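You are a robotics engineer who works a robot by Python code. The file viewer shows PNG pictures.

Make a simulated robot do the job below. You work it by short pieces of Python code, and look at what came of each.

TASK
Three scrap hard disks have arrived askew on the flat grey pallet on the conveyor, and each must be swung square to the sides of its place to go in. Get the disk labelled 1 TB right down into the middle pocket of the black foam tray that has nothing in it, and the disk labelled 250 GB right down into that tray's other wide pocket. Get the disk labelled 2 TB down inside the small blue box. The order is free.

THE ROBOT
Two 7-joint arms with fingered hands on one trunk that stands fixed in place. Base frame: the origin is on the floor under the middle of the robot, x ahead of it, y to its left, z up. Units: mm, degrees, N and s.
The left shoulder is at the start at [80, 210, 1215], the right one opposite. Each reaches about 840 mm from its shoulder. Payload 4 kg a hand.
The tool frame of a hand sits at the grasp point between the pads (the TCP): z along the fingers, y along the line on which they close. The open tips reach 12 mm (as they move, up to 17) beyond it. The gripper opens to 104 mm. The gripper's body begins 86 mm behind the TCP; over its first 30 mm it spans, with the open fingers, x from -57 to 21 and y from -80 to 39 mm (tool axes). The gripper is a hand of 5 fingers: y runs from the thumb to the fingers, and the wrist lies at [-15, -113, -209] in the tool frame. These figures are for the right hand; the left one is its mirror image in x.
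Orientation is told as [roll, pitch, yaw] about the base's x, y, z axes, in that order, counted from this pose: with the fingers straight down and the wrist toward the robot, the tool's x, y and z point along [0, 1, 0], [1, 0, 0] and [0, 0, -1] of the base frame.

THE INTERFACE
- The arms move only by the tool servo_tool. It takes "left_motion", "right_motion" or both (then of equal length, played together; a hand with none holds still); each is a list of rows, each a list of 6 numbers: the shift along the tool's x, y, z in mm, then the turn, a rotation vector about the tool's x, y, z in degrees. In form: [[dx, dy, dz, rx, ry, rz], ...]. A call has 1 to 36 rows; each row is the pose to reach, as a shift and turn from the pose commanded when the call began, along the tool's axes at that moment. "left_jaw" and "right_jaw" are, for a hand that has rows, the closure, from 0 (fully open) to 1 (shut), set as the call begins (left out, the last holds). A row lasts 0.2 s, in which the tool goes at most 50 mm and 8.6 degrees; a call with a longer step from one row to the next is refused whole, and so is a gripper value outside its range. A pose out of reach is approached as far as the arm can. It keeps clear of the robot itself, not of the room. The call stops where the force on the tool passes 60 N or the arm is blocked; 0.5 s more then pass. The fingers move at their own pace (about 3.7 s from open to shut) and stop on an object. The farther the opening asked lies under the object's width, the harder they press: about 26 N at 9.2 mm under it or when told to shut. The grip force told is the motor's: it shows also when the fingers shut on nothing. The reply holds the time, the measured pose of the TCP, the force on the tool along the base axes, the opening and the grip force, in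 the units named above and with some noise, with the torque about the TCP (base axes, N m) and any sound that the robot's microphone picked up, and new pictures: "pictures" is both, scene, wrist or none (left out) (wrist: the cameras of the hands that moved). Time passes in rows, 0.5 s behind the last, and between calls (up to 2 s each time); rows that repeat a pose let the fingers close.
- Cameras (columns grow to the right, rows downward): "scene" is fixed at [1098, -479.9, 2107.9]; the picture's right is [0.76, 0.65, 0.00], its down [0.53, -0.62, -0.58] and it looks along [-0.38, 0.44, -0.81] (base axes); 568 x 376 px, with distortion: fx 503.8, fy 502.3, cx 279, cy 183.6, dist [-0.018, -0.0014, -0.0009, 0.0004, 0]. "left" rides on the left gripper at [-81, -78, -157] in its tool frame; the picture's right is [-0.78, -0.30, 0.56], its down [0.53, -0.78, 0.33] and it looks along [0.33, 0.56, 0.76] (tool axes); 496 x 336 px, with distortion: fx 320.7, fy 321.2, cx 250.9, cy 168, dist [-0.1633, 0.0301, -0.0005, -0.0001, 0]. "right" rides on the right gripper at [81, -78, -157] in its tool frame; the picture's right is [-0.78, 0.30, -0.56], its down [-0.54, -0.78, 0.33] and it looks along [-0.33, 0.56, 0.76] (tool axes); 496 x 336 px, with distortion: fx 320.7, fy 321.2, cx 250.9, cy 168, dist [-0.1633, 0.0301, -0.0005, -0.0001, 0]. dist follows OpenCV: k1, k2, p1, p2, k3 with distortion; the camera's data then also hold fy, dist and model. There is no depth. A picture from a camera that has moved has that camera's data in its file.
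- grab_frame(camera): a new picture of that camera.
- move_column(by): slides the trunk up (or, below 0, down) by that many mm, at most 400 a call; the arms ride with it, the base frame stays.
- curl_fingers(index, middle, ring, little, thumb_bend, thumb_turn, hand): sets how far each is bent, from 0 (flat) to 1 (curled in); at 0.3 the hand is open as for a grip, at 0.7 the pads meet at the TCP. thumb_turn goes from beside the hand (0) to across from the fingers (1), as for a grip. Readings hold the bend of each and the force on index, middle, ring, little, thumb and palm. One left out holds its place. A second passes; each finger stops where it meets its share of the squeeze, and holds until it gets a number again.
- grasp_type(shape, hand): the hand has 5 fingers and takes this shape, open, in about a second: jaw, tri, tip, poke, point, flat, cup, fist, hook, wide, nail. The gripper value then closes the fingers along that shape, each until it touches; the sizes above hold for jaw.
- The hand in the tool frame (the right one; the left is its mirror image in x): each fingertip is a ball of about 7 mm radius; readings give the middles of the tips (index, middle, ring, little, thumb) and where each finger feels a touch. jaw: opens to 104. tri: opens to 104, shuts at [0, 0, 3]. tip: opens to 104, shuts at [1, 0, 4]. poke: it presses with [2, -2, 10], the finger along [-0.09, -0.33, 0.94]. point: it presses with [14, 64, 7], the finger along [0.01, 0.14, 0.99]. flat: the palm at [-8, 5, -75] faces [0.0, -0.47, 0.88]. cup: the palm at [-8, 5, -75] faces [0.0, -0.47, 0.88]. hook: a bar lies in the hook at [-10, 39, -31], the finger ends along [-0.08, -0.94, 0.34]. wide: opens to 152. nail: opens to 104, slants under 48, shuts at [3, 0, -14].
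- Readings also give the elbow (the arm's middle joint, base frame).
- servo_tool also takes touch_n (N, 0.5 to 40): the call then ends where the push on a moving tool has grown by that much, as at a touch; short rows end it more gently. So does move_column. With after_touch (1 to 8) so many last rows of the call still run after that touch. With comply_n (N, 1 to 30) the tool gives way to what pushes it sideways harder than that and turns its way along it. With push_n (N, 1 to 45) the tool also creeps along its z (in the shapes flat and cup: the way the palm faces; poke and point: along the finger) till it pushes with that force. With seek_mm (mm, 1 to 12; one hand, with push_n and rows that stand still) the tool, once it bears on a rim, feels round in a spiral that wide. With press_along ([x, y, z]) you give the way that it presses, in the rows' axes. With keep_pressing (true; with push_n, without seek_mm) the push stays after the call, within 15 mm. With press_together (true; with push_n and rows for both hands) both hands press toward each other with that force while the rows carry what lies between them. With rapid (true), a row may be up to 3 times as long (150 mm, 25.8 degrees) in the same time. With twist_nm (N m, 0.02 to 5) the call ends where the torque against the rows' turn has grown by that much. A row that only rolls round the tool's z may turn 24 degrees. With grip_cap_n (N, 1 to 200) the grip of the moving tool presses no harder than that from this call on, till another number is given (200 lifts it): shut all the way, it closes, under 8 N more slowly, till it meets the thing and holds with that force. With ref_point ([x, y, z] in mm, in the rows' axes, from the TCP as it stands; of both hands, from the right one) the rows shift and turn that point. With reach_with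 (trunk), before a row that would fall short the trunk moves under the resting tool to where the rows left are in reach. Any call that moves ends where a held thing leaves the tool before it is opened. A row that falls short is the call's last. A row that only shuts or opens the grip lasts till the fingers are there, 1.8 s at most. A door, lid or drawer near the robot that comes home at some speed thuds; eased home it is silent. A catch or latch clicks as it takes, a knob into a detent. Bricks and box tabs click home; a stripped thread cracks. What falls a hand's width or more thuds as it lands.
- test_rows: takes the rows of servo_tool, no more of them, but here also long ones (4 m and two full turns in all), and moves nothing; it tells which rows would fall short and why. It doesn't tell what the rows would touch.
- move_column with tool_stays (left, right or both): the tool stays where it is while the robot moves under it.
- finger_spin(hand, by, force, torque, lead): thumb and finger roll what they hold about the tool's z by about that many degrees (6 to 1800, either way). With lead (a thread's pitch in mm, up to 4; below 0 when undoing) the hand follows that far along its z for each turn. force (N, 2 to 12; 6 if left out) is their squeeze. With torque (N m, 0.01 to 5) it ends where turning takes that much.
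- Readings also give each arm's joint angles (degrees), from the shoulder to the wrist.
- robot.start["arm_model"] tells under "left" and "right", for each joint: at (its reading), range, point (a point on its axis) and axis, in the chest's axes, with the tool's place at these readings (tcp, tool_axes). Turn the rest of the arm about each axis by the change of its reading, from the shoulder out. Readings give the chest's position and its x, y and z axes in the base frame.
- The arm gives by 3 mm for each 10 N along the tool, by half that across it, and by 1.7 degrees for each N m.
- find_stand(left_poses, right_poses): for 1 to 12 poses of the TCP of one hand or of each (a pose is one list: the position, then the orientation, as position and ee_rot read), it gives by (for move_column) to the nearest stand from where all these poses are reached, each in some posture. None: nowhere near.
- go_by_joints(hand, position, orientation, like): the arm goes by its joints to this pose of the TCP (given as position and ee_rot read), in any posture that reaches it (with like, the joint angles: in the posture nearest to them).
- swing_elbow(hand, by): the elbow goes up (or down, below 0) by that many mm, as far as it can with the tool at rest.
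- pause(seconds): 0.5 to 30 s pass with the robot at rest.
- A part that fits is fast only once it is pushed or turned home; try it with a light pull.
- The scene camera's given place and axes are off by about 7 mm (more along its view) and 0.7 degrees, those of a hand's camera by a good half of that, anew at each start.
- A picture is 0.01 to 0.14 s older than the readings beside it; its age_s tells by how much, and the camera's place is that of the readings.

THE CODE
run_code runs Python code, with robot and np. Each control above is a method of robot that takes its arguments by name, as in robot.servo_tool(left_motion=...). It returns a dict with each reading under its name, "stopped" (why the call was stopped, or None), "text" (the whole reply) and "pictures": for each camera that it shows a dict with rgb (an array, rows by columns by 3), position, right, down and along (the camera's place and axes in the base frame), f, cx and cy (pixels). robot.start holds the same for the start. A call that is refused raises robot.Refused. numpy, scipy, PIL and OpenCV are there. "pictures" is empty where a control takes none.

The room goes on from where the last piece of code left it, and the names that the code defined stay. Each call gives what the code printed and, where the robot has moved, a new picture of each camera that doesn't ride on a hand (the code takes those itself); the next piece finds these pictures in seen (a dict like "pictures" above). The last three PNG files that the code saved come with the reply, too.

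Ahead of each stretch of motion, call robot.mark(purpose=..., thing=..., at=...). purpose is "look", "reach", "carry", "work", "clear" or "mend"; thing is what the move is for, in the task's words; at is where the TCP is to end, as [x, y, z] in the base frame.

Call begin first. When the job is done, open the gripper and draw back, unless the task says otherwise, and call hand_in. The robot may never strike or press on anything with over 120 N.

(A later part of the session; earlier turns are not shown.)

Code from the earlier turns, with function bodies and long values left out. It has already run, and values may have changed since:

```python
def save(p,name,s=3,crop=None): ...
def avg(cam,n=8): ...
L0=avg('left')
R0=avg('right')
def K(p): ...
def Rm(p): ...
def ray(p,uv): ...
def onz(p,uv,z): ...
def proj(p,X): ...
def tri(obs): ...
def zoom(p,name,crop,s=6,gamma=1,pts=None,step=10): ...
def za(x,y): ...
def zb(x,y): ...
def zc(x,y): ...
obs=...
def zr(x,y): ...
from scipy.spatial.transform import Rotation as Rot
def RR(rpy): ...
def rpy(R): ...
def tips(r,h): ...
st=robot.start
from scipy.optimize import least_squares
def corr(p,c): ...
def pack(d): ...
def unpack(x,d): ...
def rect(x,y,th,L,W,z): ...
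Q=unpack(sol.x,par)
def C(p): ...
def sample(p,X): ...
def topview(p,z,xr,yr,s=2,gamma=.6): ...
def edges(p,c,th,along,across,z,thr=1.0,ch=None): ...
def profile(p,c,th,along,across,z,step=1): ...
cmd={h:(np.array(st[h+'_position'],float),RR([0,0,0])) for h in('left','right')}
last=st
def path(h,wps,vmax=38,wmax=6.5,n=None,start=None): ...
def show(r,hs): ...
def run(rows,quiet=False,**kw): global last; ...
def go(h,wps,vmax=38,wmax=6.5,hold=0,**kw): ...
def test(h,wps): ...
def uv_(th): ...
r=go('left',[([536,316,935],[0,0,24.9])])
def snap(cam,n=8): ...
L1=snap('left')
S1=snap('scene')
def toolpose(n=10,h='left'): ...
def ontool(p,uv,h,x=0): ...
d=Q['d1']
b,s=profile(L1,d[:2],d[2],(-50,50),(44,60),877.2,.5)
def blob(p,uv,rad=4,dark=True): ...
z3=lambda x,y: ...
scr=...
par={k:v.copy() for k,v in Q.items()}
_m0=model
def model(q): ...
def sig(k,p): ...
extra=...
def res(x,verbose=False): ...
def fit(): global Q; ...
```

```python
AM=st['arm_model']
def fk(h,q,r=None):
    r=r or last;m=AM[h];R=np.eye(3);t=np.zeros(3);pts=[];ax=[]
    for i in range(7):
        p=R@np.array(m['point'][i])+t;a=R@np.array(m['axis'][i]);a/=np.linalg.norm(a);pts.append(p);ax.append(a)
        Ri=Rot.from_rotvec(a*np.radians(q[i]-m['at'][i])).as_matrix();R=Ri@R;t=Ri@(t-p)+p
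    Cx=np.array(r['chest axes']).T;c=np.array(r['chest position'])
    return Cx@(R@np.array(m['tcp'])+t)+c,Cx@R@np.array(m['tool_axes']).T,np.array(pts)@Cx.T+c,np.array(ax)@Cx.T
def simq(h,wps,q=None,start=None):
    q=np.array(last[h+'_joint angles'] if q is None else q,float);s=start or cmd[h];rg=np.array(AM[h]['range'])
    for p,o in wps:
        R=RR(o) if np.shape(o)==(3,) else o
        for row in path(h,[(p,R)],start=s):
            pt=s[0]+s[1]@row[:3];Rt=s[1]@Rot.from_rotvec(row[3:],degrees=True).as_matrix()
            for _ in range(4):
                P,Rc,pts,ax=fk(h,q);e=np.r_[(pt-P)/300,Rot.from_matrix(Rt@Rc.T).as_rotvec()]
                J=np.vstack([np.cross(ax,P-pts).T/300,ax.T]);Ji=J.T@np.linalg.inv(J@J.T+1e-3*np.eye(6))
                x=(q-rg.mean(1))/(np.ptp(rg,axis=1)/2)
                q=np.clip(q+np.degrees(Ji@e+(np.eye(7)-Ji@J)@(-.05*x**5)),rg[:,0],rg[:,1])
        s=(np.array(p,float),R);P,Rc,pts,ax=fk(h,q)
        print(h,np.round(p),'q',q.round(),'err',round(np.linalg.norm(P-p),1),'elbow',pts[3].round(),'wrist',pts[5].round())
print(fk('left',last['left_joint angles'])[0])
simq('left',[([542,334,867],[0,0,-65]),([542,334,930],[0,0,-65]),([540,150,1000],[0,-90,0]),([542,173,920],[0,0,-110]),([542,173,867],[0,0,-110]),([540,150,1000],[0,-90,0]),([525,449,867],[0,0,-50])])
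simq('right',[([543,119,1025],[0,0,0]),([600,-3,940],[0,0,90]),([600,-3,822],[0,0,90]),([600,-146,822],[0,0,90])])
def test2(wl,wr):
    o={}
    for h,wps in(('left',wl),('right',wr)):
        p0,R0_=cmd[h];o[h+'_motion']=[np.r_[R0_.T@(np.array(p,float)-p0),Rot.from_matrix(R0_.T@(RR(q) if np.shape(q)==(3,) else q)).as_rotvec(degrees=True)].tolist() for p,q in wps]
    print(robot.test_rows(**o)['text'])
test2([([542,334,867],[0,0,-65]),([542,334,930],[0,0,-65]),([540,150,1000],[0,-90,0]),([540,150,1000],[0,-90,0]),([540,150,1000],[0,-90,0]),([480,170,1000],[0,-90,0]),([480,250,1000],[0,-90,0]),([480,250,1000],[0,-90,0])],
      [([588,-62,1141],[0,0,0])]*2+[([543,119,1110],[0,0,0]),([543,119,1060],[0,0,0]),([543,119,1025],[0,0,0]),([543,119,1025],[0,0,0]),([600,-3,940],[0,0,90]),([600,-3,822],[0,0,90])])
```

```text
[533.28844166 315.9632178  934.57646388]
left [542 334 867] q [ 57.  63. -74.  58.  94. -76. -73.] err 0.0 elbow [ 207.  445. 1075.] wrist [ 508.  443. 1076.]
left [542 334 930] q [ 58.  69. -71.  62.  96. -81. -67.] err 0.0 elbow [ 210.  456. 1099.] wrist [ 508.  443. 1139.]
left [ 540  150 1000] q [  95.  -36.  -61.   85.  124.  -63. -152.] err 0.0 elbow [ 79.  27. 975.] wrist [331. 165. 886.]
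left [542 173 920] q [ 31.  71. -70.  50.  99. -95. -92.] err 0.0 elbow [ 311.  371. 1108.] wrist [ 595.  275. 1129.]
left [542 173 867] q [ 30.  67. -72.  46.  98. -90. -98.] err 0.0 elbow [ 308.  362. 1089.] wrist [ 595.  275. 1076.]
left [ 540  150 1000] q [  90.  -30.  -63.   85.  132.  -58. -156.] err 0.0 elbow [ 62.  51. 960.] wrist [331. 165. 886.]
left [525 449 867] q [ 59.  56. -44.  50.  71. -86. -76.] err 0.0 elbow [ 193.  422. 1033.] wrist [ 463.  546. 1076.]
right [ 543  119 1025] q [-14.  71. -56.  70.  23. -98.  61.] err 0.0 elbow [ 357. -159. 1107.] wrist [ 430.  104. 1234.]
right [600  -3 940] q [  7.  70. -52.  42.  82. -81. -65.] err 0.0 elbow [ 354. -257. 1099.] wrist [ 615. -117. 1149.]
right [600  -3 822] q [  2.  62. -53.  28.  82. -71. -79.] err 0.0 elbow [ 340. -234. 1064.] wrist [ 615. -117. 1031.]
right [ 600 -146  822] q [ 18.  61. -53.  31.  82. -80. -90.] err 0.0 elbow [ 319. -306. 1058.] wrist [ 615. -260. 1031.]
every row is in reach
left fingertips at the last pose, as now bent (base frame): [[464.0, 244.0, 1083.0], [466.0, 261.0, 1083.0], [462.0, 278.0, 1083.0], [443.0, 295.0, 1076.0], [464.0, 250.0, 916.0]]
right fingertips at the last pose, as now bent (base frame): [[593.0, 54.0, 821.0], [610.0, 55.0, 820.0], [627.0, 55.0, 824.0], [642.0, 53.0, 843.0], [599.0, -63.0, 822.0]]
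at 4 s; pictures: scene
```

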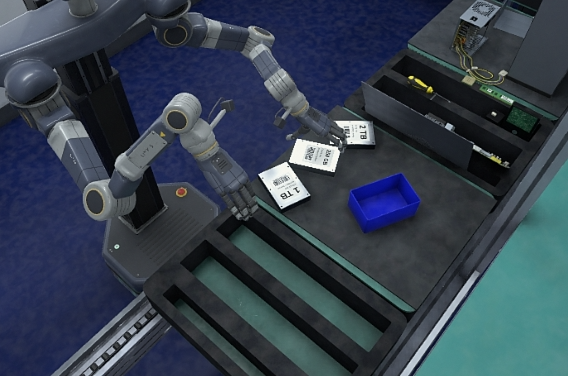

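```python
def handover(pl,psi,rho,var=1,sep=31,w=25,n=6):
    RL=RR([0,-rho,psi]);x,y,z=RL.T
    if var==1: RRr=np.array([x,z,-y]).T;pr=np.array(pl)-sep*x+w*y+n*z
    else: RRr=np.array([x,-z,y]).T;pr=np.array(pl)-sep*x-w*y+n*z
    return RL,pr,RRr
for pl,psi,rho,var in [([540,80,1040],-30,90,1),([540,60,1020],-45,90,1),([560,120,1060],-20,90,1),([540,0,1040],-60,90,1),([540,100,1000],-25,80,1),([560,120,1020],20,0,2),([560,120,1040],35,0,2)]:
    print('---',pl,psi,rho,var)
    RL,pr,Rr=handover(pl,psi,rho,var)
    simq('left',[(pl,RL)],q=[58,69,-71,62,96,-81,-67],start=(np.array([542,334,930.]),RR([0,0,-65])))
    simq('right',[(pr,Rr),([570,-3,940],[0,0,90])])
simq('right',[([570,-3,930],[0,0,-90]),([570,-3,822],[0,0,-90]),([570,-146,930],[0,0,-90]),([570,-146,822],[0,0,-90])])
```

```text
--- [540, 80, 1040] -30 90 1
left [ 540   80 1040] q [  53.    2.  -58.   88.  153.  -45. -142.] err 0.0 elbow [ 67. 221. 914.] wrist [366. 198. 926.]
right [ 530.   50. 1065.] q [ -12.   76.  -56.   72.   22. -115.   83.] err 16.3 elbow [ 366. -164. 1132.] wrist [ 424.   94. 1275.]
right [570  -3 940] q [ 13.  69. -63.  54.  88. -78. -58.] err 0.0 elbow [ 345. -291. 1098.] wrist [ 585. -117. 1149.]
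--- [540, 60, 1020] -45 90 1
left [ 540   60 1020] q [  37.   10.  -43.   77.  149.  -57. -130.] err 0.0 elbow [103. 245. 916.] wrist [403. 219. 906.]
right [ 522.   34. 1045.] q [ -11.   79.  -63.   69.   30. -115.  101.] err 33.6 elbow [ 370. -169. 1147.] wrist [ 430.  104. 1256.]
right [570  -3 940] q [ 15.  73. -71.  54.  95. -74. -59.] err 0.0 elbow [ 350. -301. 1117.] wrist [ 585. -117. 1149.]
--- [560, 120, 1060] -20 90 1
left [ 560  120 1060] q [  50.    3.  -53.   91.  160.  -38. -152.] err 0.1 elbow [ 70. 223. 914.] wrist [368. 206. 946.]
right [ 555.   89. 1085.] q [ -17.   80.  -52.   62.   21. -111.   72.] err 0.0 elbow [ 365. -138. 1150.] wrist [ 443.  114. 1294.]
right [570  -3 940] q [ 12.  67. -56.  54.  82. -80. -59.] err 0.0 elbow [ 342. -282. 1085.] wrist [ 585. -117. 1149.]
--- [540, 0, 1040] -60 90 1
left [ 540    0 1040] q [  21.   19.  -35.   70.  148.  -61. -121.] err 0.0 elbow [154. 252. 926.] wrist [448. 189. 926.]
right [ 516.  -21. 1065.] q [  -2.   97.  -86.   71.   65. -115.  124.] err 18.0 elbow [ 379. -221. 1247.] wrist [ 446.   70. 1275.]
right [570  -3 940] q [ 16.  75. -77.  54. 101. -71. -59.] err 0.0 elbow [ 353. -307. 1133.] wrist [ 585. -117. 1149.]
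--- [540, 100, 1000] -25 80 1
left [ 540  100 1000] q [  79.  -12.  -67.   92.  122.  -47. -125.] err 0.0 elbow [ 48. 144. 922.] wrist [342. 209. 924.]
right [ 536.   68. 1024.] q [ -13.   72.  -50.   65.   25. -112.   77.] err 0.0 elbow [ 358. -160. 1111.] wrist [ 462.   86. 1249.]
right [570  -3 940] q [ 12.  67. -57.  54.  83. -80. -59.] err 0.0 elbow [ 342. -282. 1085.] wrist [ 585. -117. 1149.]
--- [560, 120, 1020] 20 0 2
left [ 560  120 1020] q [ 28.  80. -77.  93.  44. -96.  77.] err 0.0 elbow [ 333.  364. 1160.] wrist [ 448.   95. 1229.]
right [ 547.   82. 1014.] q [  15.   32.  -87.   71. -111.  -65.  134.] err 0.0 elbow [ 227. -269.  958.] wrist [355.  -3. 901.]
right [570  -3 940] q [  16.   89. -104.   54.  -49.   59.  114.] err 0.0 elbow [ 364. -310. 1213.] wrist [ 585. -116. 1149.]
--- [560, 120, 1040] 35 0 2
left [ 560  120 1040] q [  22.   85.  -78.   87.   47. -105.   90.] err 0.0 elbow [ 350.  340. 1185.] wrist [ 458.   67. 1249.]
right [ 557.   80. 1034.] q [  22.   28.  -76.   73. -139.  -47.  163.] err 0.0 elbow [ 199. -279.  947.] wrist [394. -52. 921.]
right [570  -3 940] q [  -3.  124. -147.   87. -116.  -36.  172.] err 217.5 elbow [ 320. -209. 1395.] wrist [ 449.  -38. 1184.]
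right [570  -3 930] q [ -24.   74.  -50.   25.   19. -115.  126.] err 0.5 elbow [ 347. -106. 1121.] wrist [ 555.  110. 1139.]
right [570  -3 822] q [-34.  72. -49.   2.  19. -94. 128.] err 15.6 elbow [ 322.  -64. 1111.] wrist [ 550.  119. 1040.]
right [ 570 -146  930] q [   3.   65.  -58.   56.   19. -115.  120.] err 29.1 elbow [ 347. -240. 1079.] wrist [ 555.  -32. 1141.]
right [ 570 -146  822] q [   1.   58.  -63.   45.   20. -107.  125.] err 0.0 elbow [ 330. -231. 1048.] wrist [ 555.  -33. 1031.]
at 4 s; pictures: none, as the robot has not moved
```

```python
d=Q['d250'];u,v=uv_(d[2]);g=np.array([d[0],d[1],0])+13*u
robot.mark(purpose='reach',thing='disk labelled 250 GB',at=[g[0],g[1],868])
r=go('left',[([g[0],g[1],897],[0,0,d[2]-90])],left_jaw=0.23)
L2=snap('left');S2=snap('scene')
def pts_(pre): return [v for k,v in model(Q).items() if k.split('_')[0] in pre and k[-2:] in('TL','TR','BL','BR') and '_t' not in k]
zoom(L2,'a.png',(0,0,496,336),3,gamma=.6,step=20,pts=proj(C(L2),pts_(['250','1'])))
zoom(S2,'b.png',(250,60,390,200),7,gamma=.7,pts=proj(C(S2),tips(r,'left')))
t=tips(r,'left')-[d[0],d[1],0];print(np.c_[t@u,t@v,t[:,2]].round(1))
```

```text
t 7.5 stopped: None ["left joints allow a turn about the tool's z of: [80.0, -240.0]"]
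  left position [539.5, 334.3, 898.1]
  left ee_rot [-0.2, -0.5, -65.1]
  left wrist_force [-0.3, -0.5, 0.6]
  left wrist_torque [0.03, -0.02, -0.03]
  left opening 117.4
  left grip_force 0.0
  left bend [0.27, 0.27, 0.25, 0.22, 0.12, 0.97]
  left finger forces [0.0, 0.0, 0.1, 0.0, 0.1, 0.0]
  left fingertips [[-6.5, 65.0, -1.3], [11.3, 65.5, -0.4], [28.2, 67.4, -3.2], [43.1, 62.9, -22.9], [-0.1, -66.1, -2.7]]
  left joint angles [59.0, 65.3, -72.2, 61.8, 94.7, -78.4, -69.6]
  left elbow [202.6, 454.3, 1084.5]
[[  4.7 -63.4 900. ]
 [ 22.5 -64.  899. ]
 [ 39.4 -65.9 901.8]
 [ 54.4 -61.3 921.4]
 [ 11.5  67.7 900.2]]
at 8 s; pictures: scene, a.png, b.png
```

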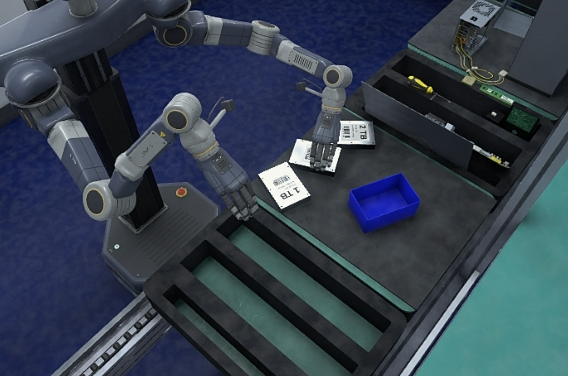

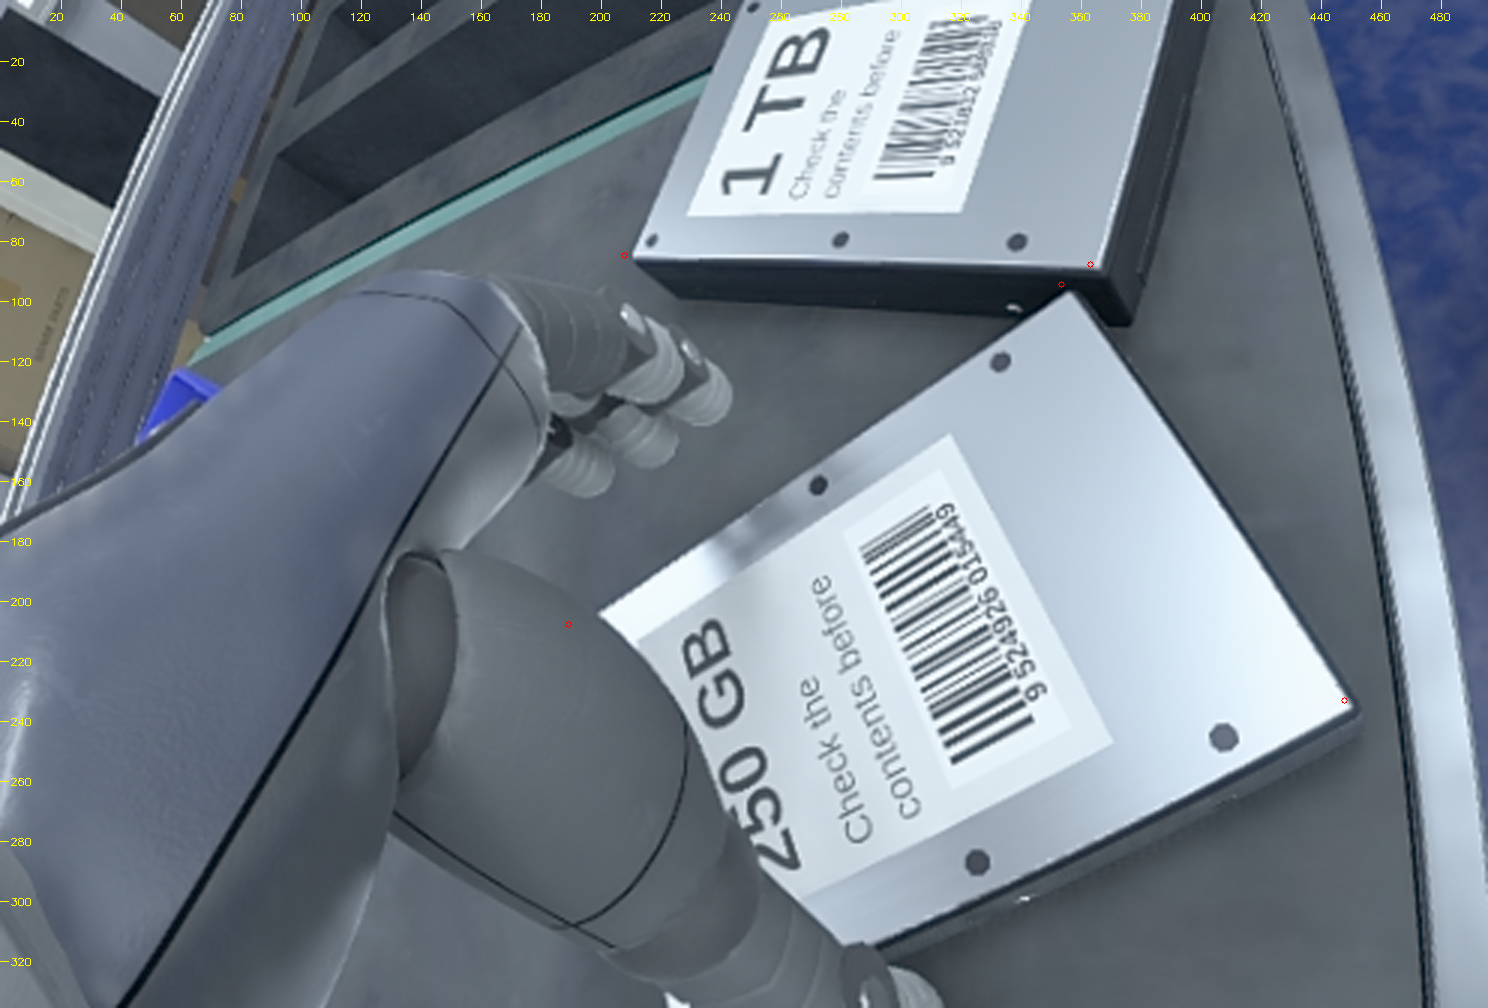

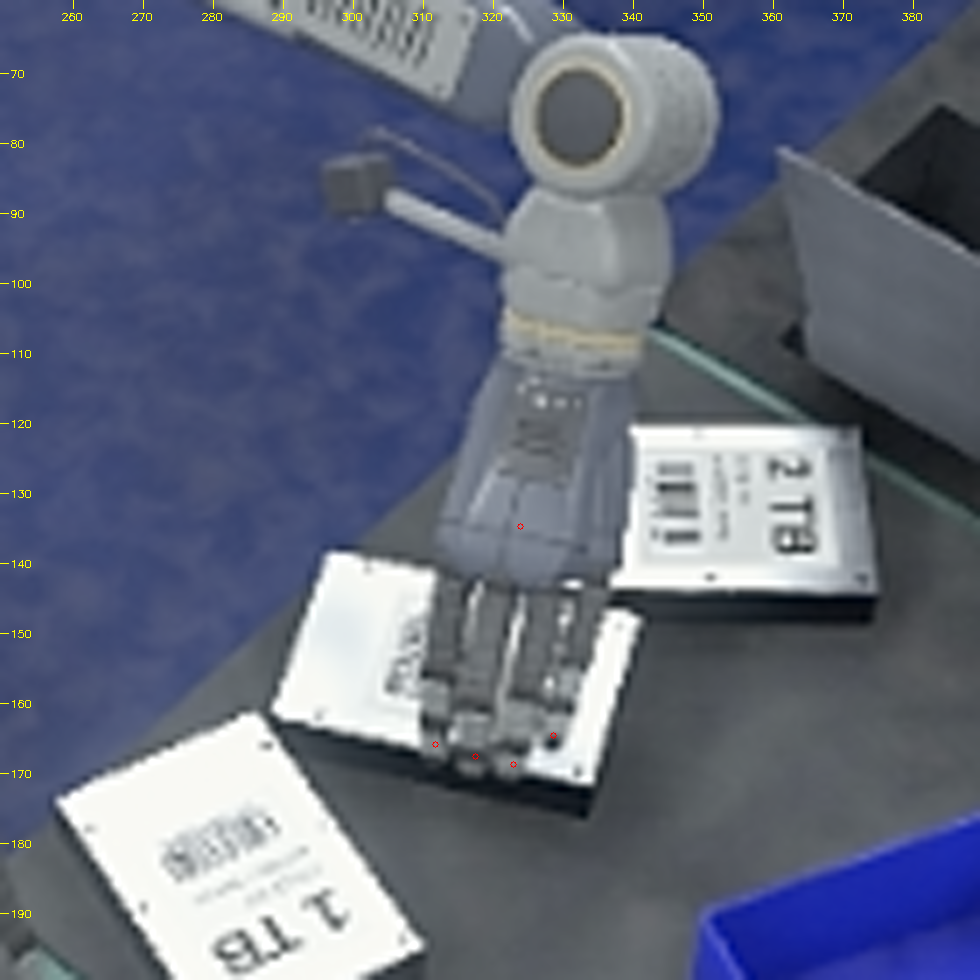

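```python
for k,xy,rad in [('250_sMR',(818,485),4.6),('250_sNR',(1001,361),5),('250_sNL',(1224,737),6.5),('250_sML',(977,862),6),('1_sFL',(651,240),3.4),('1_sML',(841,240),4.2),('1_sNL',(1017,242),4.6)]:
    obs[k].append((L2,blob(L2,z3(*xy),rad)))
for k,xy in [('250_BR',(1070,290)),('250_BL',(1355,707)),('1_TL',(632,255)),('1_BL',(1099,266)),('1b_TL',(679,298)),('1b_BL',(1132,326)),('1_sFR',(753,7))]:
    obs.setdefault(k,[]).append((L2,z3(*xy)))
obs['A_fl'].append((L2,z3(230,278)));obs['A_fr'].append((L2,z3(275,153)))
par={k:v.copy() for k,v in Q.items()}
fit()
d=Q['d250'];u,v=uv_(d[2]);t=tips(last,'left')-[d[0],d[1],0];print(np.c_[t@u,t@v,t[:,2]].round(1))
t=model(Q)['2b_BR']-[d[0],d[1],0];print('2TB corner',t@u,t@v)
```

```text
scene [-0.35  2.45 -3.37  0.22  0.62  0.04] [3.44 3.6  3.45 0.14 0.13 0.13]
left [-2.59  3.66  8.1   0.36  0.02 -0.16] [0.89 0.6  1.22 0.08 0.03 0.09]
right [-3.9  -0.42 -0.14  0.35  0.18 -0.1 ] [1.4  1.13 1.47 0.14 0.16 0.12]
d2 [559.97 480.13  39.95] [0.37 0.23 0.16]
d250 [529.51 329.64  24.94] [0.13 0.1  0.11]
d1 [529.28 179.09 -20.05] [0.3  0.27 0.12]
dsz [144.79  99.43  24.39] [0.31 0.26 0.44]
zt [875.84] [1.57]
box [795.54 310.2   63.09 167.71 107.29 925.62] [1.07 0.8  0.44 1.34 1.46 1.92]
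tray [  -0.2   469.61 1009.13   47.43  -54.09  -96.68 -195.31  841.68  745.4 ] [0.13 0.99 1.41 0.62 0.98 1.07 1.35 1.78 2.26]
toff [-0.62 -0.3  -0.75] [0.71 0.83 1.3 ]
ls [ 65.94  -3.35 -51.87  44.12] [0.19 0.14 0.15 0.08]
ts [ 56.14  -3.83 -45.05  51.3   16.59] [0.85 0.84 0.4  0.31 1.26]
inset [0.51] [0.2]
zp [851.26] [3.43]
2_BR left [-0.9 -0.1]; 2_BL left [-0.9  0.1]; 250_TL scene [-0.5  0.2]; 250_TR left [-0.6  0.4]; 250_BR left [-0.6 -0.1]; 250_BR left [ 0.2 -0.5]; 1_TL left [-0.9  0.6]; 1_BL left [-0.6  0.1]; bx1 left [ 0.2 -0.5]; bx2 left [0.2 0.5]; bx4 left [-0.5 -0.2]; bx4 right [-0.6  0.2]; 1_TR right [-0.6  0.2]; bxb4 right [ 0.7 -0. ]; bxb1 scene [-0.1  0.9]; bxb1 left [-0.2  0.7]; bxb2 left [-0.8  0.1]; bxb3 scene [ 0.7 -0.9]; 1b_TL scene [-0.   0.6]; 1b_TL left [-0.5 -0.1]; right1 right [-0.2 -0.8]; left1 left [0.6 0.5]; 1_tNL left [-0.3 -0.6]; 1b_BL left [-0.5 -0.2]; [[  4.5 -65.  900. ]
 [ 22.3 -65.5 899. ]
 [ 39.2 -67.4 901.8]
 [ 54.2 -62.7 921.4]
 [ 11.   66.1 900.2]]
2TB corner 33.656450271966364 56.22718623030935
at 8 s; pictures: none, as the robot has not moved
```

```python
def rel(h,dp): return (cmd[h][0]+np.array(dp,float),cmd[h][1])
r=go('left',[rel('left',2*u+[0,0,-32.5])],vmax=15,touch_n=6,quiet=True)
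print(r['stopped'],r['left_position'])
if not r['stopped']:
    r=last=robot.curl_fingers(index=.7,middle=.7,ring=.7,thumb_bend=.7,hand='left');show(r,['left'])
    t=tips(r,'left')-[d[0],d[1],0];print(np.c_[t@u,t@v,t[:,2]].round(1))
L3=snap('left');zoom(L3,'a.png',(0,0,496,336),3,gamma=.6,step=20,pts=proj(C(L3),pts_(['250','1'])))
```

```text
None [542.0, 334.3, 863.9]
t 10.7 stopped: None []
  left position [541.9, 334.3, 866.2]
  left ee_rot [-0.2, 0.1, -65.3]
  left wrist_force [1.6, -0.9, 2.4]
  left wrist_torque [0.15, 0.09, -0.29]
  left opening 100.5
  left grip_force 25.1
  left bend [0.35, 0.35, 0.36, 0.22, 0.24, 0.96]
  left finger forces [9.5, 6.0, 10.2, 0.0, 24.4, 0.1]
  left fingertips [[-5.7, 53.9, 3.1], [11.8, 52.9, 3.9], [34.4, 51.8, 1.4], [45.6, 62.1, -22.6], [-1.3, -61.7, 1.3]]
  left joint angles [57.9, 63.2, -74.0, 58.4, 94.3, -75.9, -73.2]
  left elbow [204.7, 444.0, 1074.6]
  left_mean force [0.77, -0.66, 1.68]
  left_touch [[-5.7, 48.8, -1.8], [12.2, 47.7, 3.6], [35.7, 47.3, 1.2], None, [-3.2, -53.7, -8.3]]
[[  7.3 -54.9 863. ]
 [ 24.8 -53.9 862.2]
 [ 47.4 -52.9 864.6]
 [ 58.6 -63.3 888.5]
 [ 12.1  60.7 865. ]]
at 11 s; pictures: scene, a.png
```

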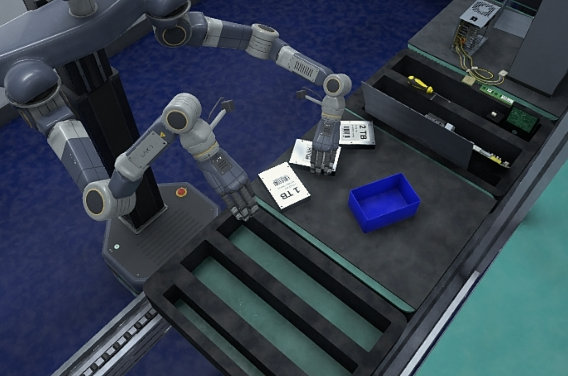

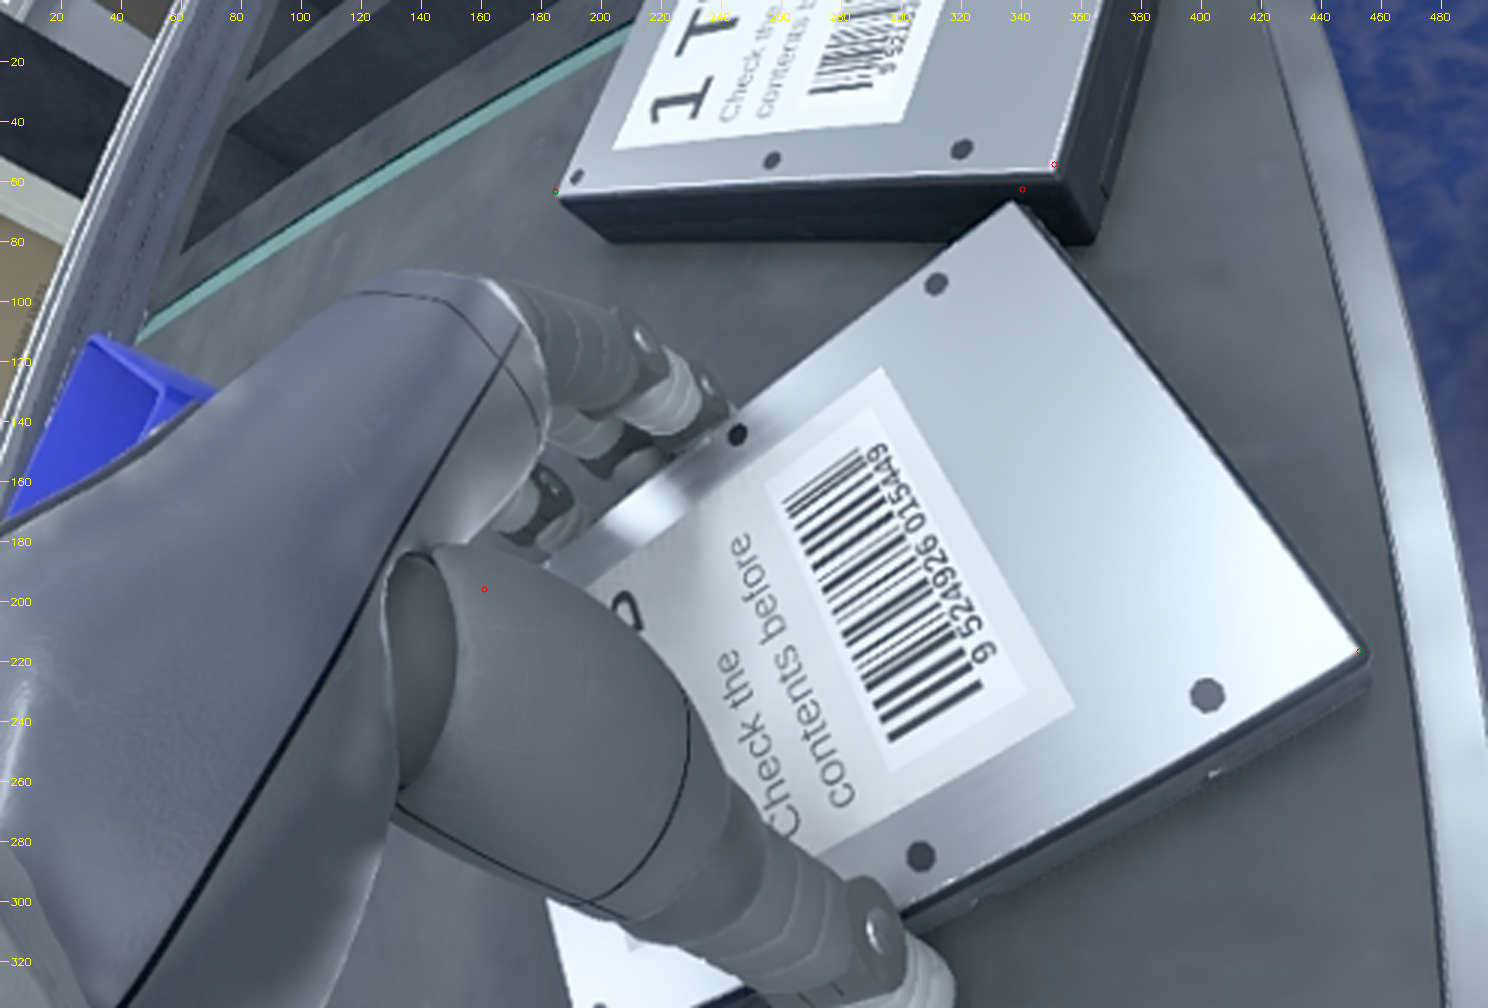

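```python
robot.mark(purpose='carry',thing='disk labelled 250 GB',at=[565,125,1035])
r=go('left',[rel('left',[0,0,42])],vmax=11,hold=2)
L4=snap('left');S4=snap('scene');zoom(L4,'a.png',(0,0,496,336),3,gamma=.6,step=20)
zoom(S4,'b.png',(250,60,390,220),7,gamma=.7,pts=proj(C(S4),pts_(['2','1'])))
```

```text
t 13.0 stopped: stopped in row 8 (left hand): the held thing left the tool; the commanded pose is now the measured one ["left joints allow a turn about the tool's z of: [70.0, -240.0]", 'stopped in row 8 (left hand): the held thing left the tool; the commanded pose is now the measured one']
  left position [544.4, 335.4, 907.1]
  left ee_rot [-0.2, -0.3, -64.9]
  left wrist_force [0.5, -0.4, 0.0]
  left wrist_torque [-0.01, 0.0, 0.0]
  left opening 55.0
  left grip_force 0.1
  left bend [0.44, 0.42, 0.48, 0.22, 0.34, 0.99]
  left finger forces [0.1, 0.0, 0.1, 0.0, 0.1, 0.1]
  left fingertips [[-7.5, 39.4, 4.7], [10.9, 43.9, 4.4], [35.6, 34.4, 2.8], [47.6, 63.5, -23.0], [-0.9, -29.1, 7.5]]
  left joint angles [58.6, 66.9, -72.6, 61.3, 96.1, -78.5, -69.1]
  left elbow [207.2, 456.8, 1092.5]
  left_mean force [0.4, -0.26, -1.71]
at 13 s; pictures: scene, a.png, b.png
```

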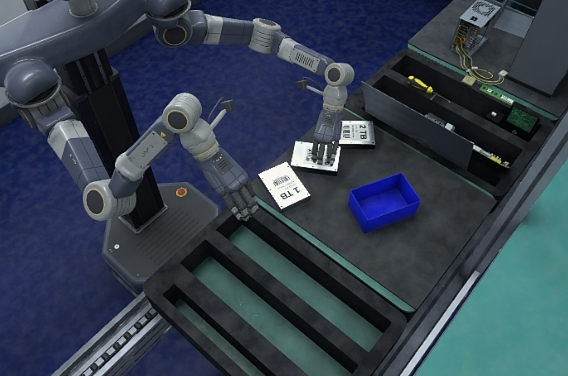

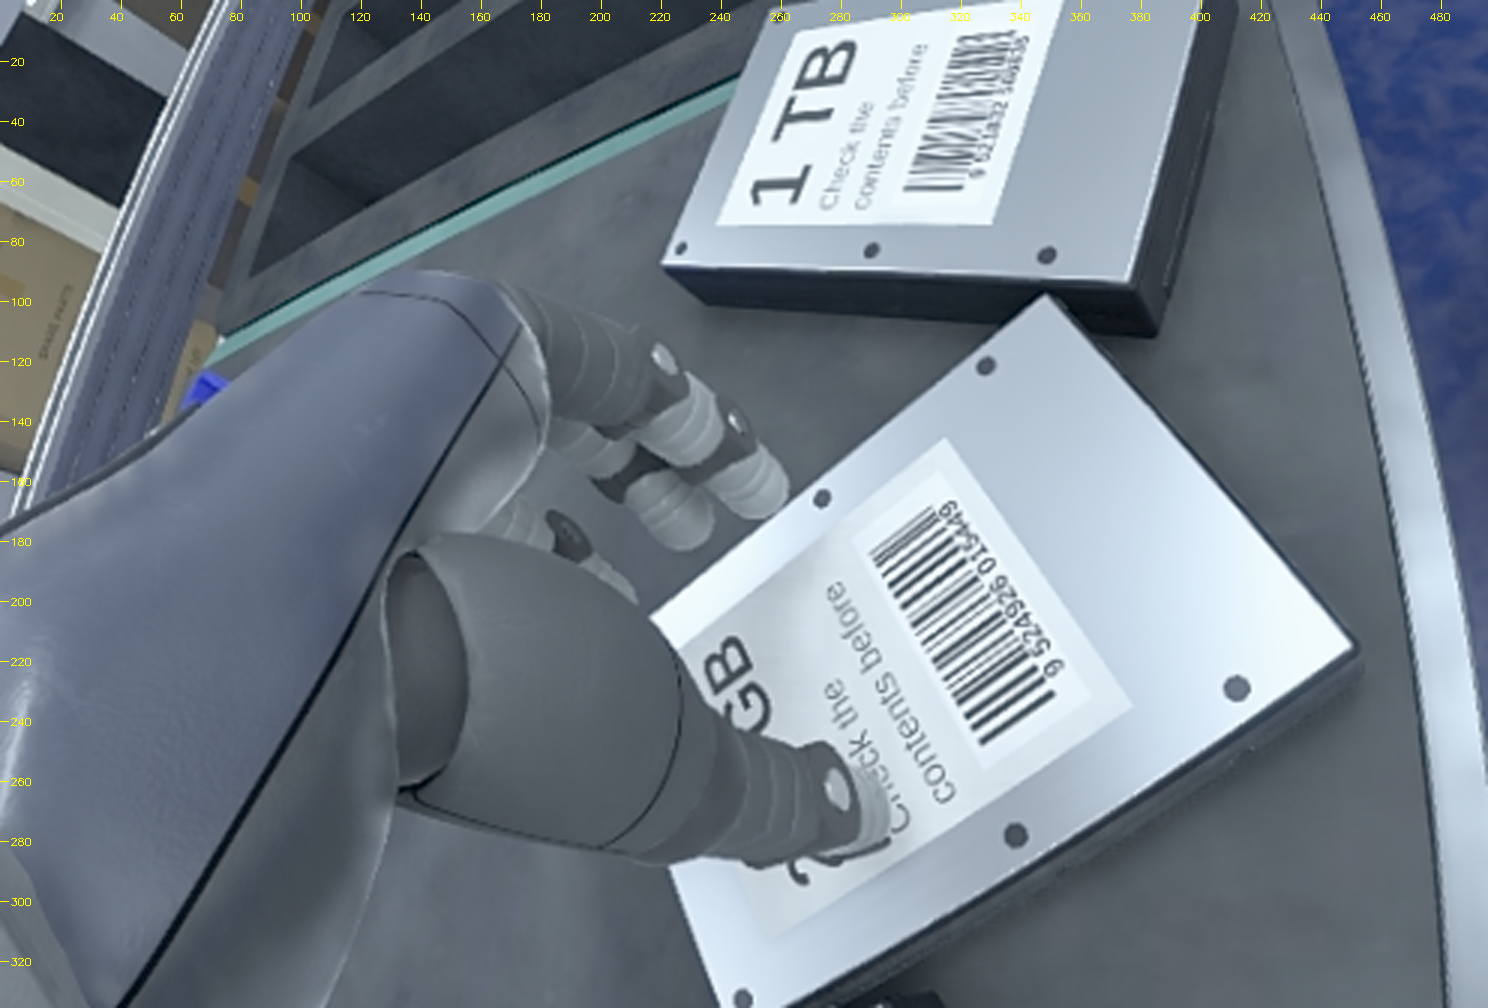

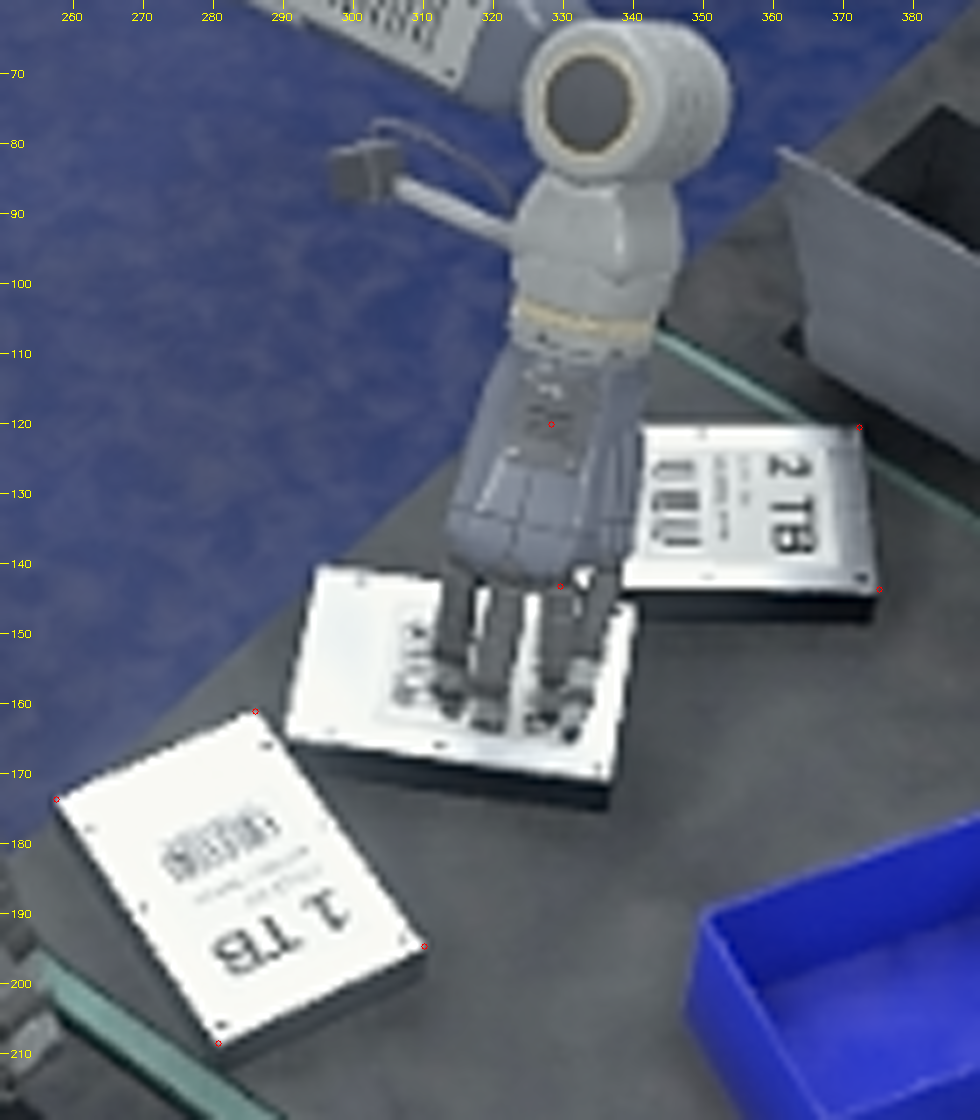

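```python
print(r['text'])
def camtool(h):
    # corrected camera in tool frame
    p=L0 if h=='left' else R0;c=C(p);P=np.array(st[h+'_position']);R=RR(st[h+'_ee_rot'])
    q=dict(c);q['position']=R.T@(c['position']-P)
    for k in('right','down','along'):q[k]=R.T@c[k]
    return q
def onx(h,uv,x):
    c=camtool(h);d=ray(c,uv);o=c['position'];return o+d*(x-o[0])/d[0]
for nm,uv,tip in [('jaw',np.array([1155/4-.5,70+952/4-.5]),[0,-59.3,1.9]),('L1',z3(852,1003),[-.7,-84.1,-14.8]),('L2',z3(872,995),[-.1,-66.1,-2.7]),('L3',z3(878,930),[-1.3,-61.7,1.3]),('L4',z3(838,787),[-.9,-29.1,7.5])]:
    for xx in(-8,-10):
        ip=onx('left',uv,xx+tip[0]*.8);dd=np.array(tip)-ip;print(nm,ip.round(1),'len',np.hypot(*dd[1:]).round(1),'slant',np.degrees(np.arctan2(-dd[1],dd[2])).round(1))
def dpts():
    o={};L,W,T=Q['dsz']
    for i,a in enumerate('FMN'):
        for s,b in [(1,'L'),(-1,'R')]: o['s'+a+b]=np.array([Q['ls'][i],s*Q['ls'][3],0])
    for k,v in rect(0,0,0,L,W,0).items(): o[k]=v
    for k,v in rect(0,0,0,146.4,101,-25).items(): o['b'+k]=v
    return o
def fitflat(ob,x0):
    D=dpts()
    def f(x):
        R=Rot.from_euler('z',x[2],degrees=True).as_matrix()
        return np.concatenate([proj(C(p),R@D[k]+[x[0],x[1],Q['zt'][0]])[0]-uv for p,k,uv in ob])
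    s=least_squares(f,x0);print('flat fit',s.x.round(2),'rms',np.sqrt(np.mean(s.fun**2)).round(2));return s.x
d250=fitflat([(L4,k,blob(L4,z3(*xy),rad)) for k,xy,rad in [('sMR',(822,498),4.6),('sNR',(986,366),4.8),('sNL',(1237,688),6.3),('sML',(1016,835),6)]],Q['d250'])
fitflat([(L4,k,blob(L4,z3(*xy),rad)) for k,xy,rad in [('sFL',(681,248),3.4),('sML',(872,250),4.2),('sNL',(1047,255),4.6)]],Q['d1'])
```

```text
clock: 13.0
left_position: [544.4, 335.4, 907.1]
left_ee_rot: [-0.2, -0.3, -64.9]
left_wrist_force: [0.5, -0.4, 0.0]
left_mean force: [0.4, -0.26, -1.71]
left_wrist_torque: [-0.01, 0.0, 0.0]
left_opening: 55.0
left_grip_force: 0.1
left_shape: fingers
left_bend: [0.44, 0.42, 0.48, 0.22, 0.34, 0.99]
left_finger forces: [0.1, 0.0, 0.1, 0.0, 0.1, 0.1]
left_fingertips: [[-7.5, 39.4, 4.7], [10.9, 43.9, 4.4], [35.6, 34.4, 2.8], [47.6, 63.5, -23.0], [-0.9, -29.1, 7.5]]
left_joint angles: [58.6, 66.9, -72.6, 61.3, 96.1, -78.5, -69.1]
left_elbow: [207.2, 456.8, 1092.5]
right_position: [588.8, -61.6, 1141.4]
right_ee_rot: [-0.1, 0.0, 0.1]
right_wrist_force: [-0.2, -0.4, -0.8]
right_mean force: [-0.02, -0.05, -0.18]
right_wrist_torque: [-0.02, 0.02, 0.0]
right_opening: 103.5
right_grip_force: 0.1
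right_shape: jaw
right_bend: [0.3, 0.3, 0.3, 0.3, 0.3, 0.97]
right_finger forces: [0.0, 0.1, 0.0, 0.0, 0.0, 0.0]
right_fingertips: [[6.5, 58.3, 3.2], [-11.8, 58.9, 3.8], [-28.4, 59.0, 0.0], [-43.8, 57.3, -19.4], [-0.1, -58.4, 2.0]]
right_joint angles: [6.6, 77.7, -39.5, 79.4, 29.5, -108.2, 37.7]
right_elbow: [366.4, -257.1, 1137.0]
left joints allow a turn about the tool's z of: [70.0, -240.0]
trunk travel left (down, up): [-590.0, 250.0]
chest position: [3.5, 1.2, 1214.5]
chest axes: [[1.0, 0.0, -0.0033], [0.0, 1.0, -0.0012], [0.0033, 0.0012, 1.0]]
stopped in row 8 (left hand): the held thing left the tool; the commanded pose is now the measured one
jaw [ -8.  -53.1 -19.9] len 22.7 slant 15.8
jaw [-10.  -53.8 -23.9] len 26.4 slant 12.0
L1 [ -8.6 -63.7 -32.6] len 27.1 slant 48.8
L1 [-10.6 -64.1 -36.3] len 29.4 slant 43.0
L2 [ -8.1 -63.1 -25.7] len 23.2 slant 7.5
L2 [-10.1 -63.4 -29.6] len 27.0 slant 5.7
L3 [ -9.  -54.5 -19.1] len 21.6 slant 19.6
L3 [-11.  -55.1 -23.2] len 25.4 slant 15.1
L4 [ -8.7 -31.2 -14.3] len 21.9 slant -5.5
L4 [-10.7 -32.6 -18.6] len 26.3 slant -7.6
flat fit [534.44 328.47  31.15] rms 0.2
flat fit [530.66 179.46 -20.04] rms 0.01
at 13 s; pictures: none, as the robot has not moved
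```

```python
d=d250;u,v=uv_(d[2]);g=np.array([d[0],d[1],0])+6*u
robot.mark(purpose='mend',thing='disk labelled 250 GB',at=[g[0],g[1],865])
robot.grasp_type(shape='wide',hand='left')
o=[0,0,d[2]-93]
r=go('left',[([g[0],g[1],880],o),([g[0],g[1],864.5],o)],vmax=15,touch_n=6,left_jaw=.24,quiet=True)
print(r['stopped'],r['left_position'],r['left_opening'])
t=tips(r,'left')-[d[0],d[1],0];print(np.c_[t@u,t@v,t[:,2]].round(1))
if not r['stopped']:
    r=run({'left':np.zeros((1,6))},left_jaw=.405)
    t=tips(r,'left')-[d[0],d[1],0];print(np.c_[t@u,t@v,t[:,2]].round(1))
L5=snap('left');zoom(L5,'a.png',(0,0,496,336),3,gamma=.6,step=20)
```

```text
None [538.5, 333.1, 864.2] 116.2
[[ -3.4 -61.3 865.5]
 [ 12.9 -63.1 863.6]
 [ 29.3 -65.8 867.3]
 [ 46.5 -62.9 887.3]
 [  9.9  66.6 866.1]]
t 17.2 stopped: None ["left joints allow a turn about the tool's z of: [80.0, -240.0]"]
  left position [537.8, 331.2, 866.3]
  left ee_rot [-0.1, -0.5, -61.7]
  left wrist_force [0.4, -0.5, 4.0]
  left wrist_torque [-0.1, 0.02, 0.09]
  left opening 96.9
  left grip_force 10.6
  left bend [0.29, 0.32, 0.33, 0.37, 0.34, 0.97]
  left finger forces [8.3, 2.5, 0.6, 0.1, 10.7, 0.1]
  left fingertips [[-6.6, 60.3, 1.8], [11.6, 56.6, 4.0], [28.5, 55.7, 0.8], [43.1, 52.6, -15.9], [0.4, -58.2, 2.2]]
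  left joint angles [60.0, 61.7, -74.0, 61.8, 92.4, -74.0, -69.1]
  left elbow [193.5, 446.6, 1067.6]
  left_mean force [0.33, -0.17, 0.95]
  left_touch [[-6.5, 51.9, -9.2], [11.3, 51.3, 4.1], [26.7, 49.5, 1.2], None, [-0.3, -50.1, -10.1]]
[[ -5.3 -59.3 865. ]
 [ 13.  -56.5 862.8]
 [ 30.  -56.5 865.9]
 [ 44.8 -53.9 882.6]
 [  7.6  58.7 863.6]]
at 17 s; pictures: scene, a.png
```

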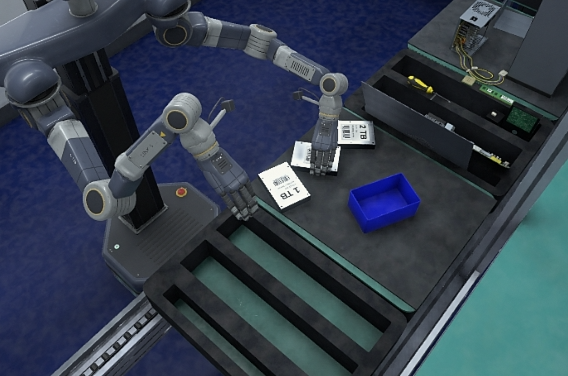

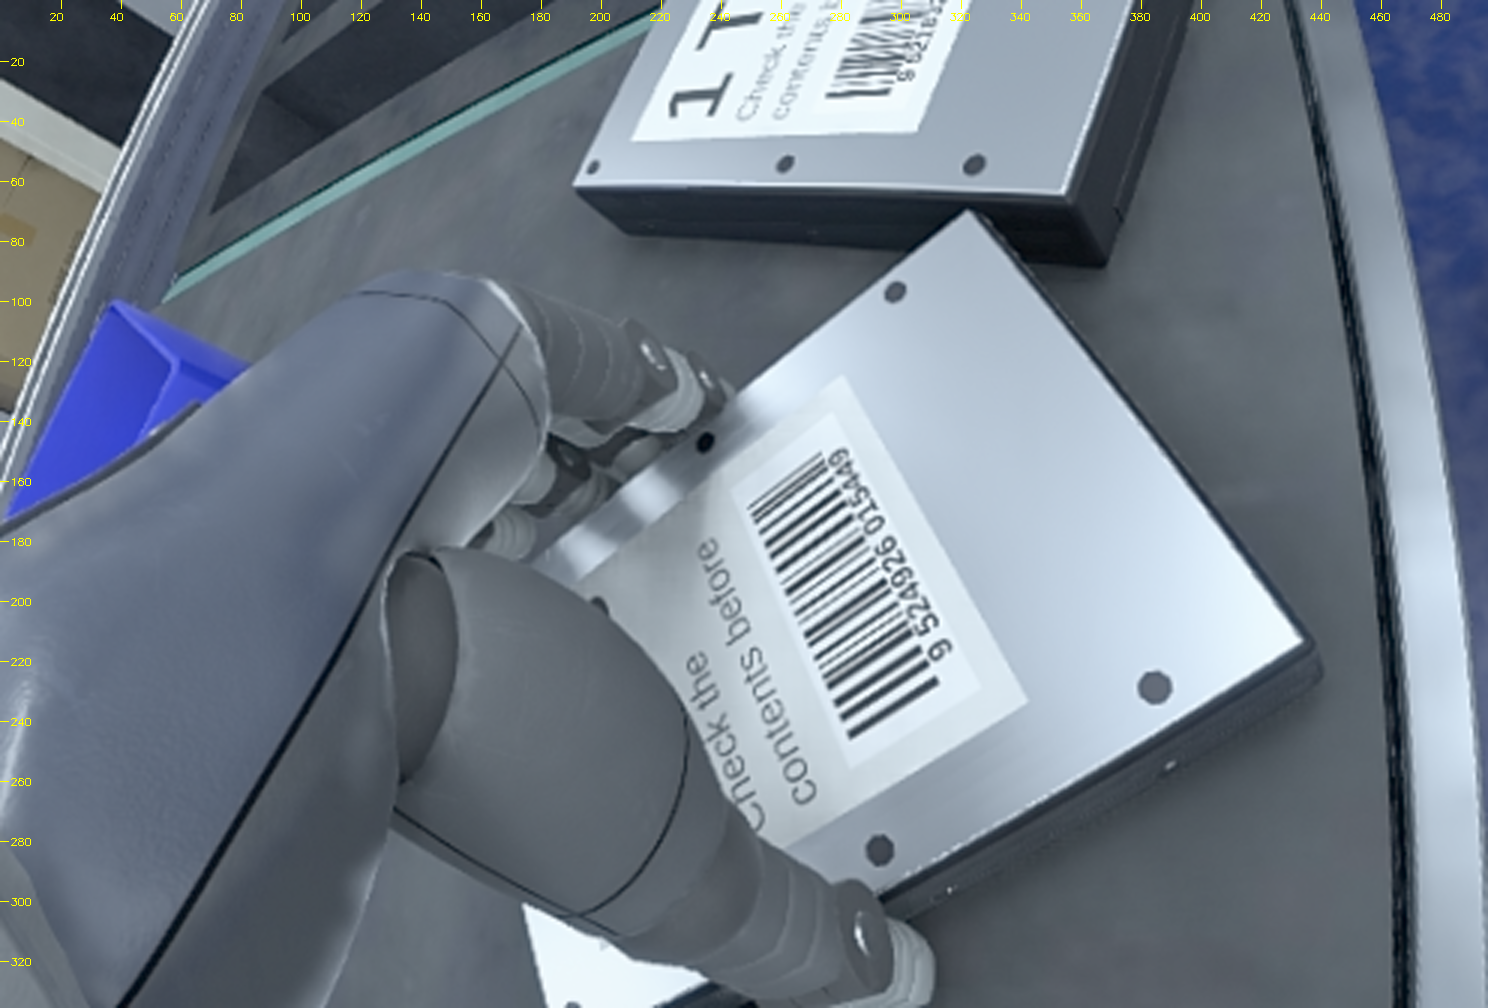

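```python
r=run({'left':np.zeros((3,6))},left_jaw=.45)
t=tips(r,'left')-[d[0],d[1],0];print(np.c_[t@u,t@v,t[:,2]].round(1))
L5=snap('left');zoom(L5,'a.png',(0,0,496,336),3,gamma=.6,step=20)
```

```text
t 17.9 stopped: None ["left joints allow a turn about the tool's z of: [80.0, -240.0]"]
  left position [539.0, 331.3, 866.7]
  left ee_rot [-0.1, -0.6, -61.7]
  left wrist_force [1.2, -0.4, 4.4]
  left wrist_torque [-0.1, -0.02, -0.01]
  left opening 100.1
  left grip_force 9.3
  left bend [0.29, 0.33, 0.33, 0.38, 0.22, 0.97]
  left finger forces [13.1, 2.2, 0.5, 0.1, 14.0, 0.0]
  left fingertips [[-5.8, 60.0, 2.3], [11.6, 56.6, 4.0], [28.3, 55.1, 1.8], [42.6, 50.6, -15.3], [-0.1, -60.7, 1.0]]
  left joint angles [59.9, 61.8, -73.9, 61.8, 92.5, -74.1, -69.0]
  left elbow [195.5, 444.3, 1067.8]
  left_mean force [0.3, -0.66, 5.01]
  left_touch [[-7.1, 51.8, -8.4], [11.5, 50.1, 4.7], [27.0, 49.2, 1.7], None, [-1.3, -50.9, -9.4]]
[[ -3.4 -59.6 865. ]
 [ 14.1 -57.1 863.3]
 [ 30.9 -56.4 865.4]
 [ 45.4 -52.4 882.5]
 [  8.3  60.7 865.1]]
at 18 s; pictures: scene, a.png
```

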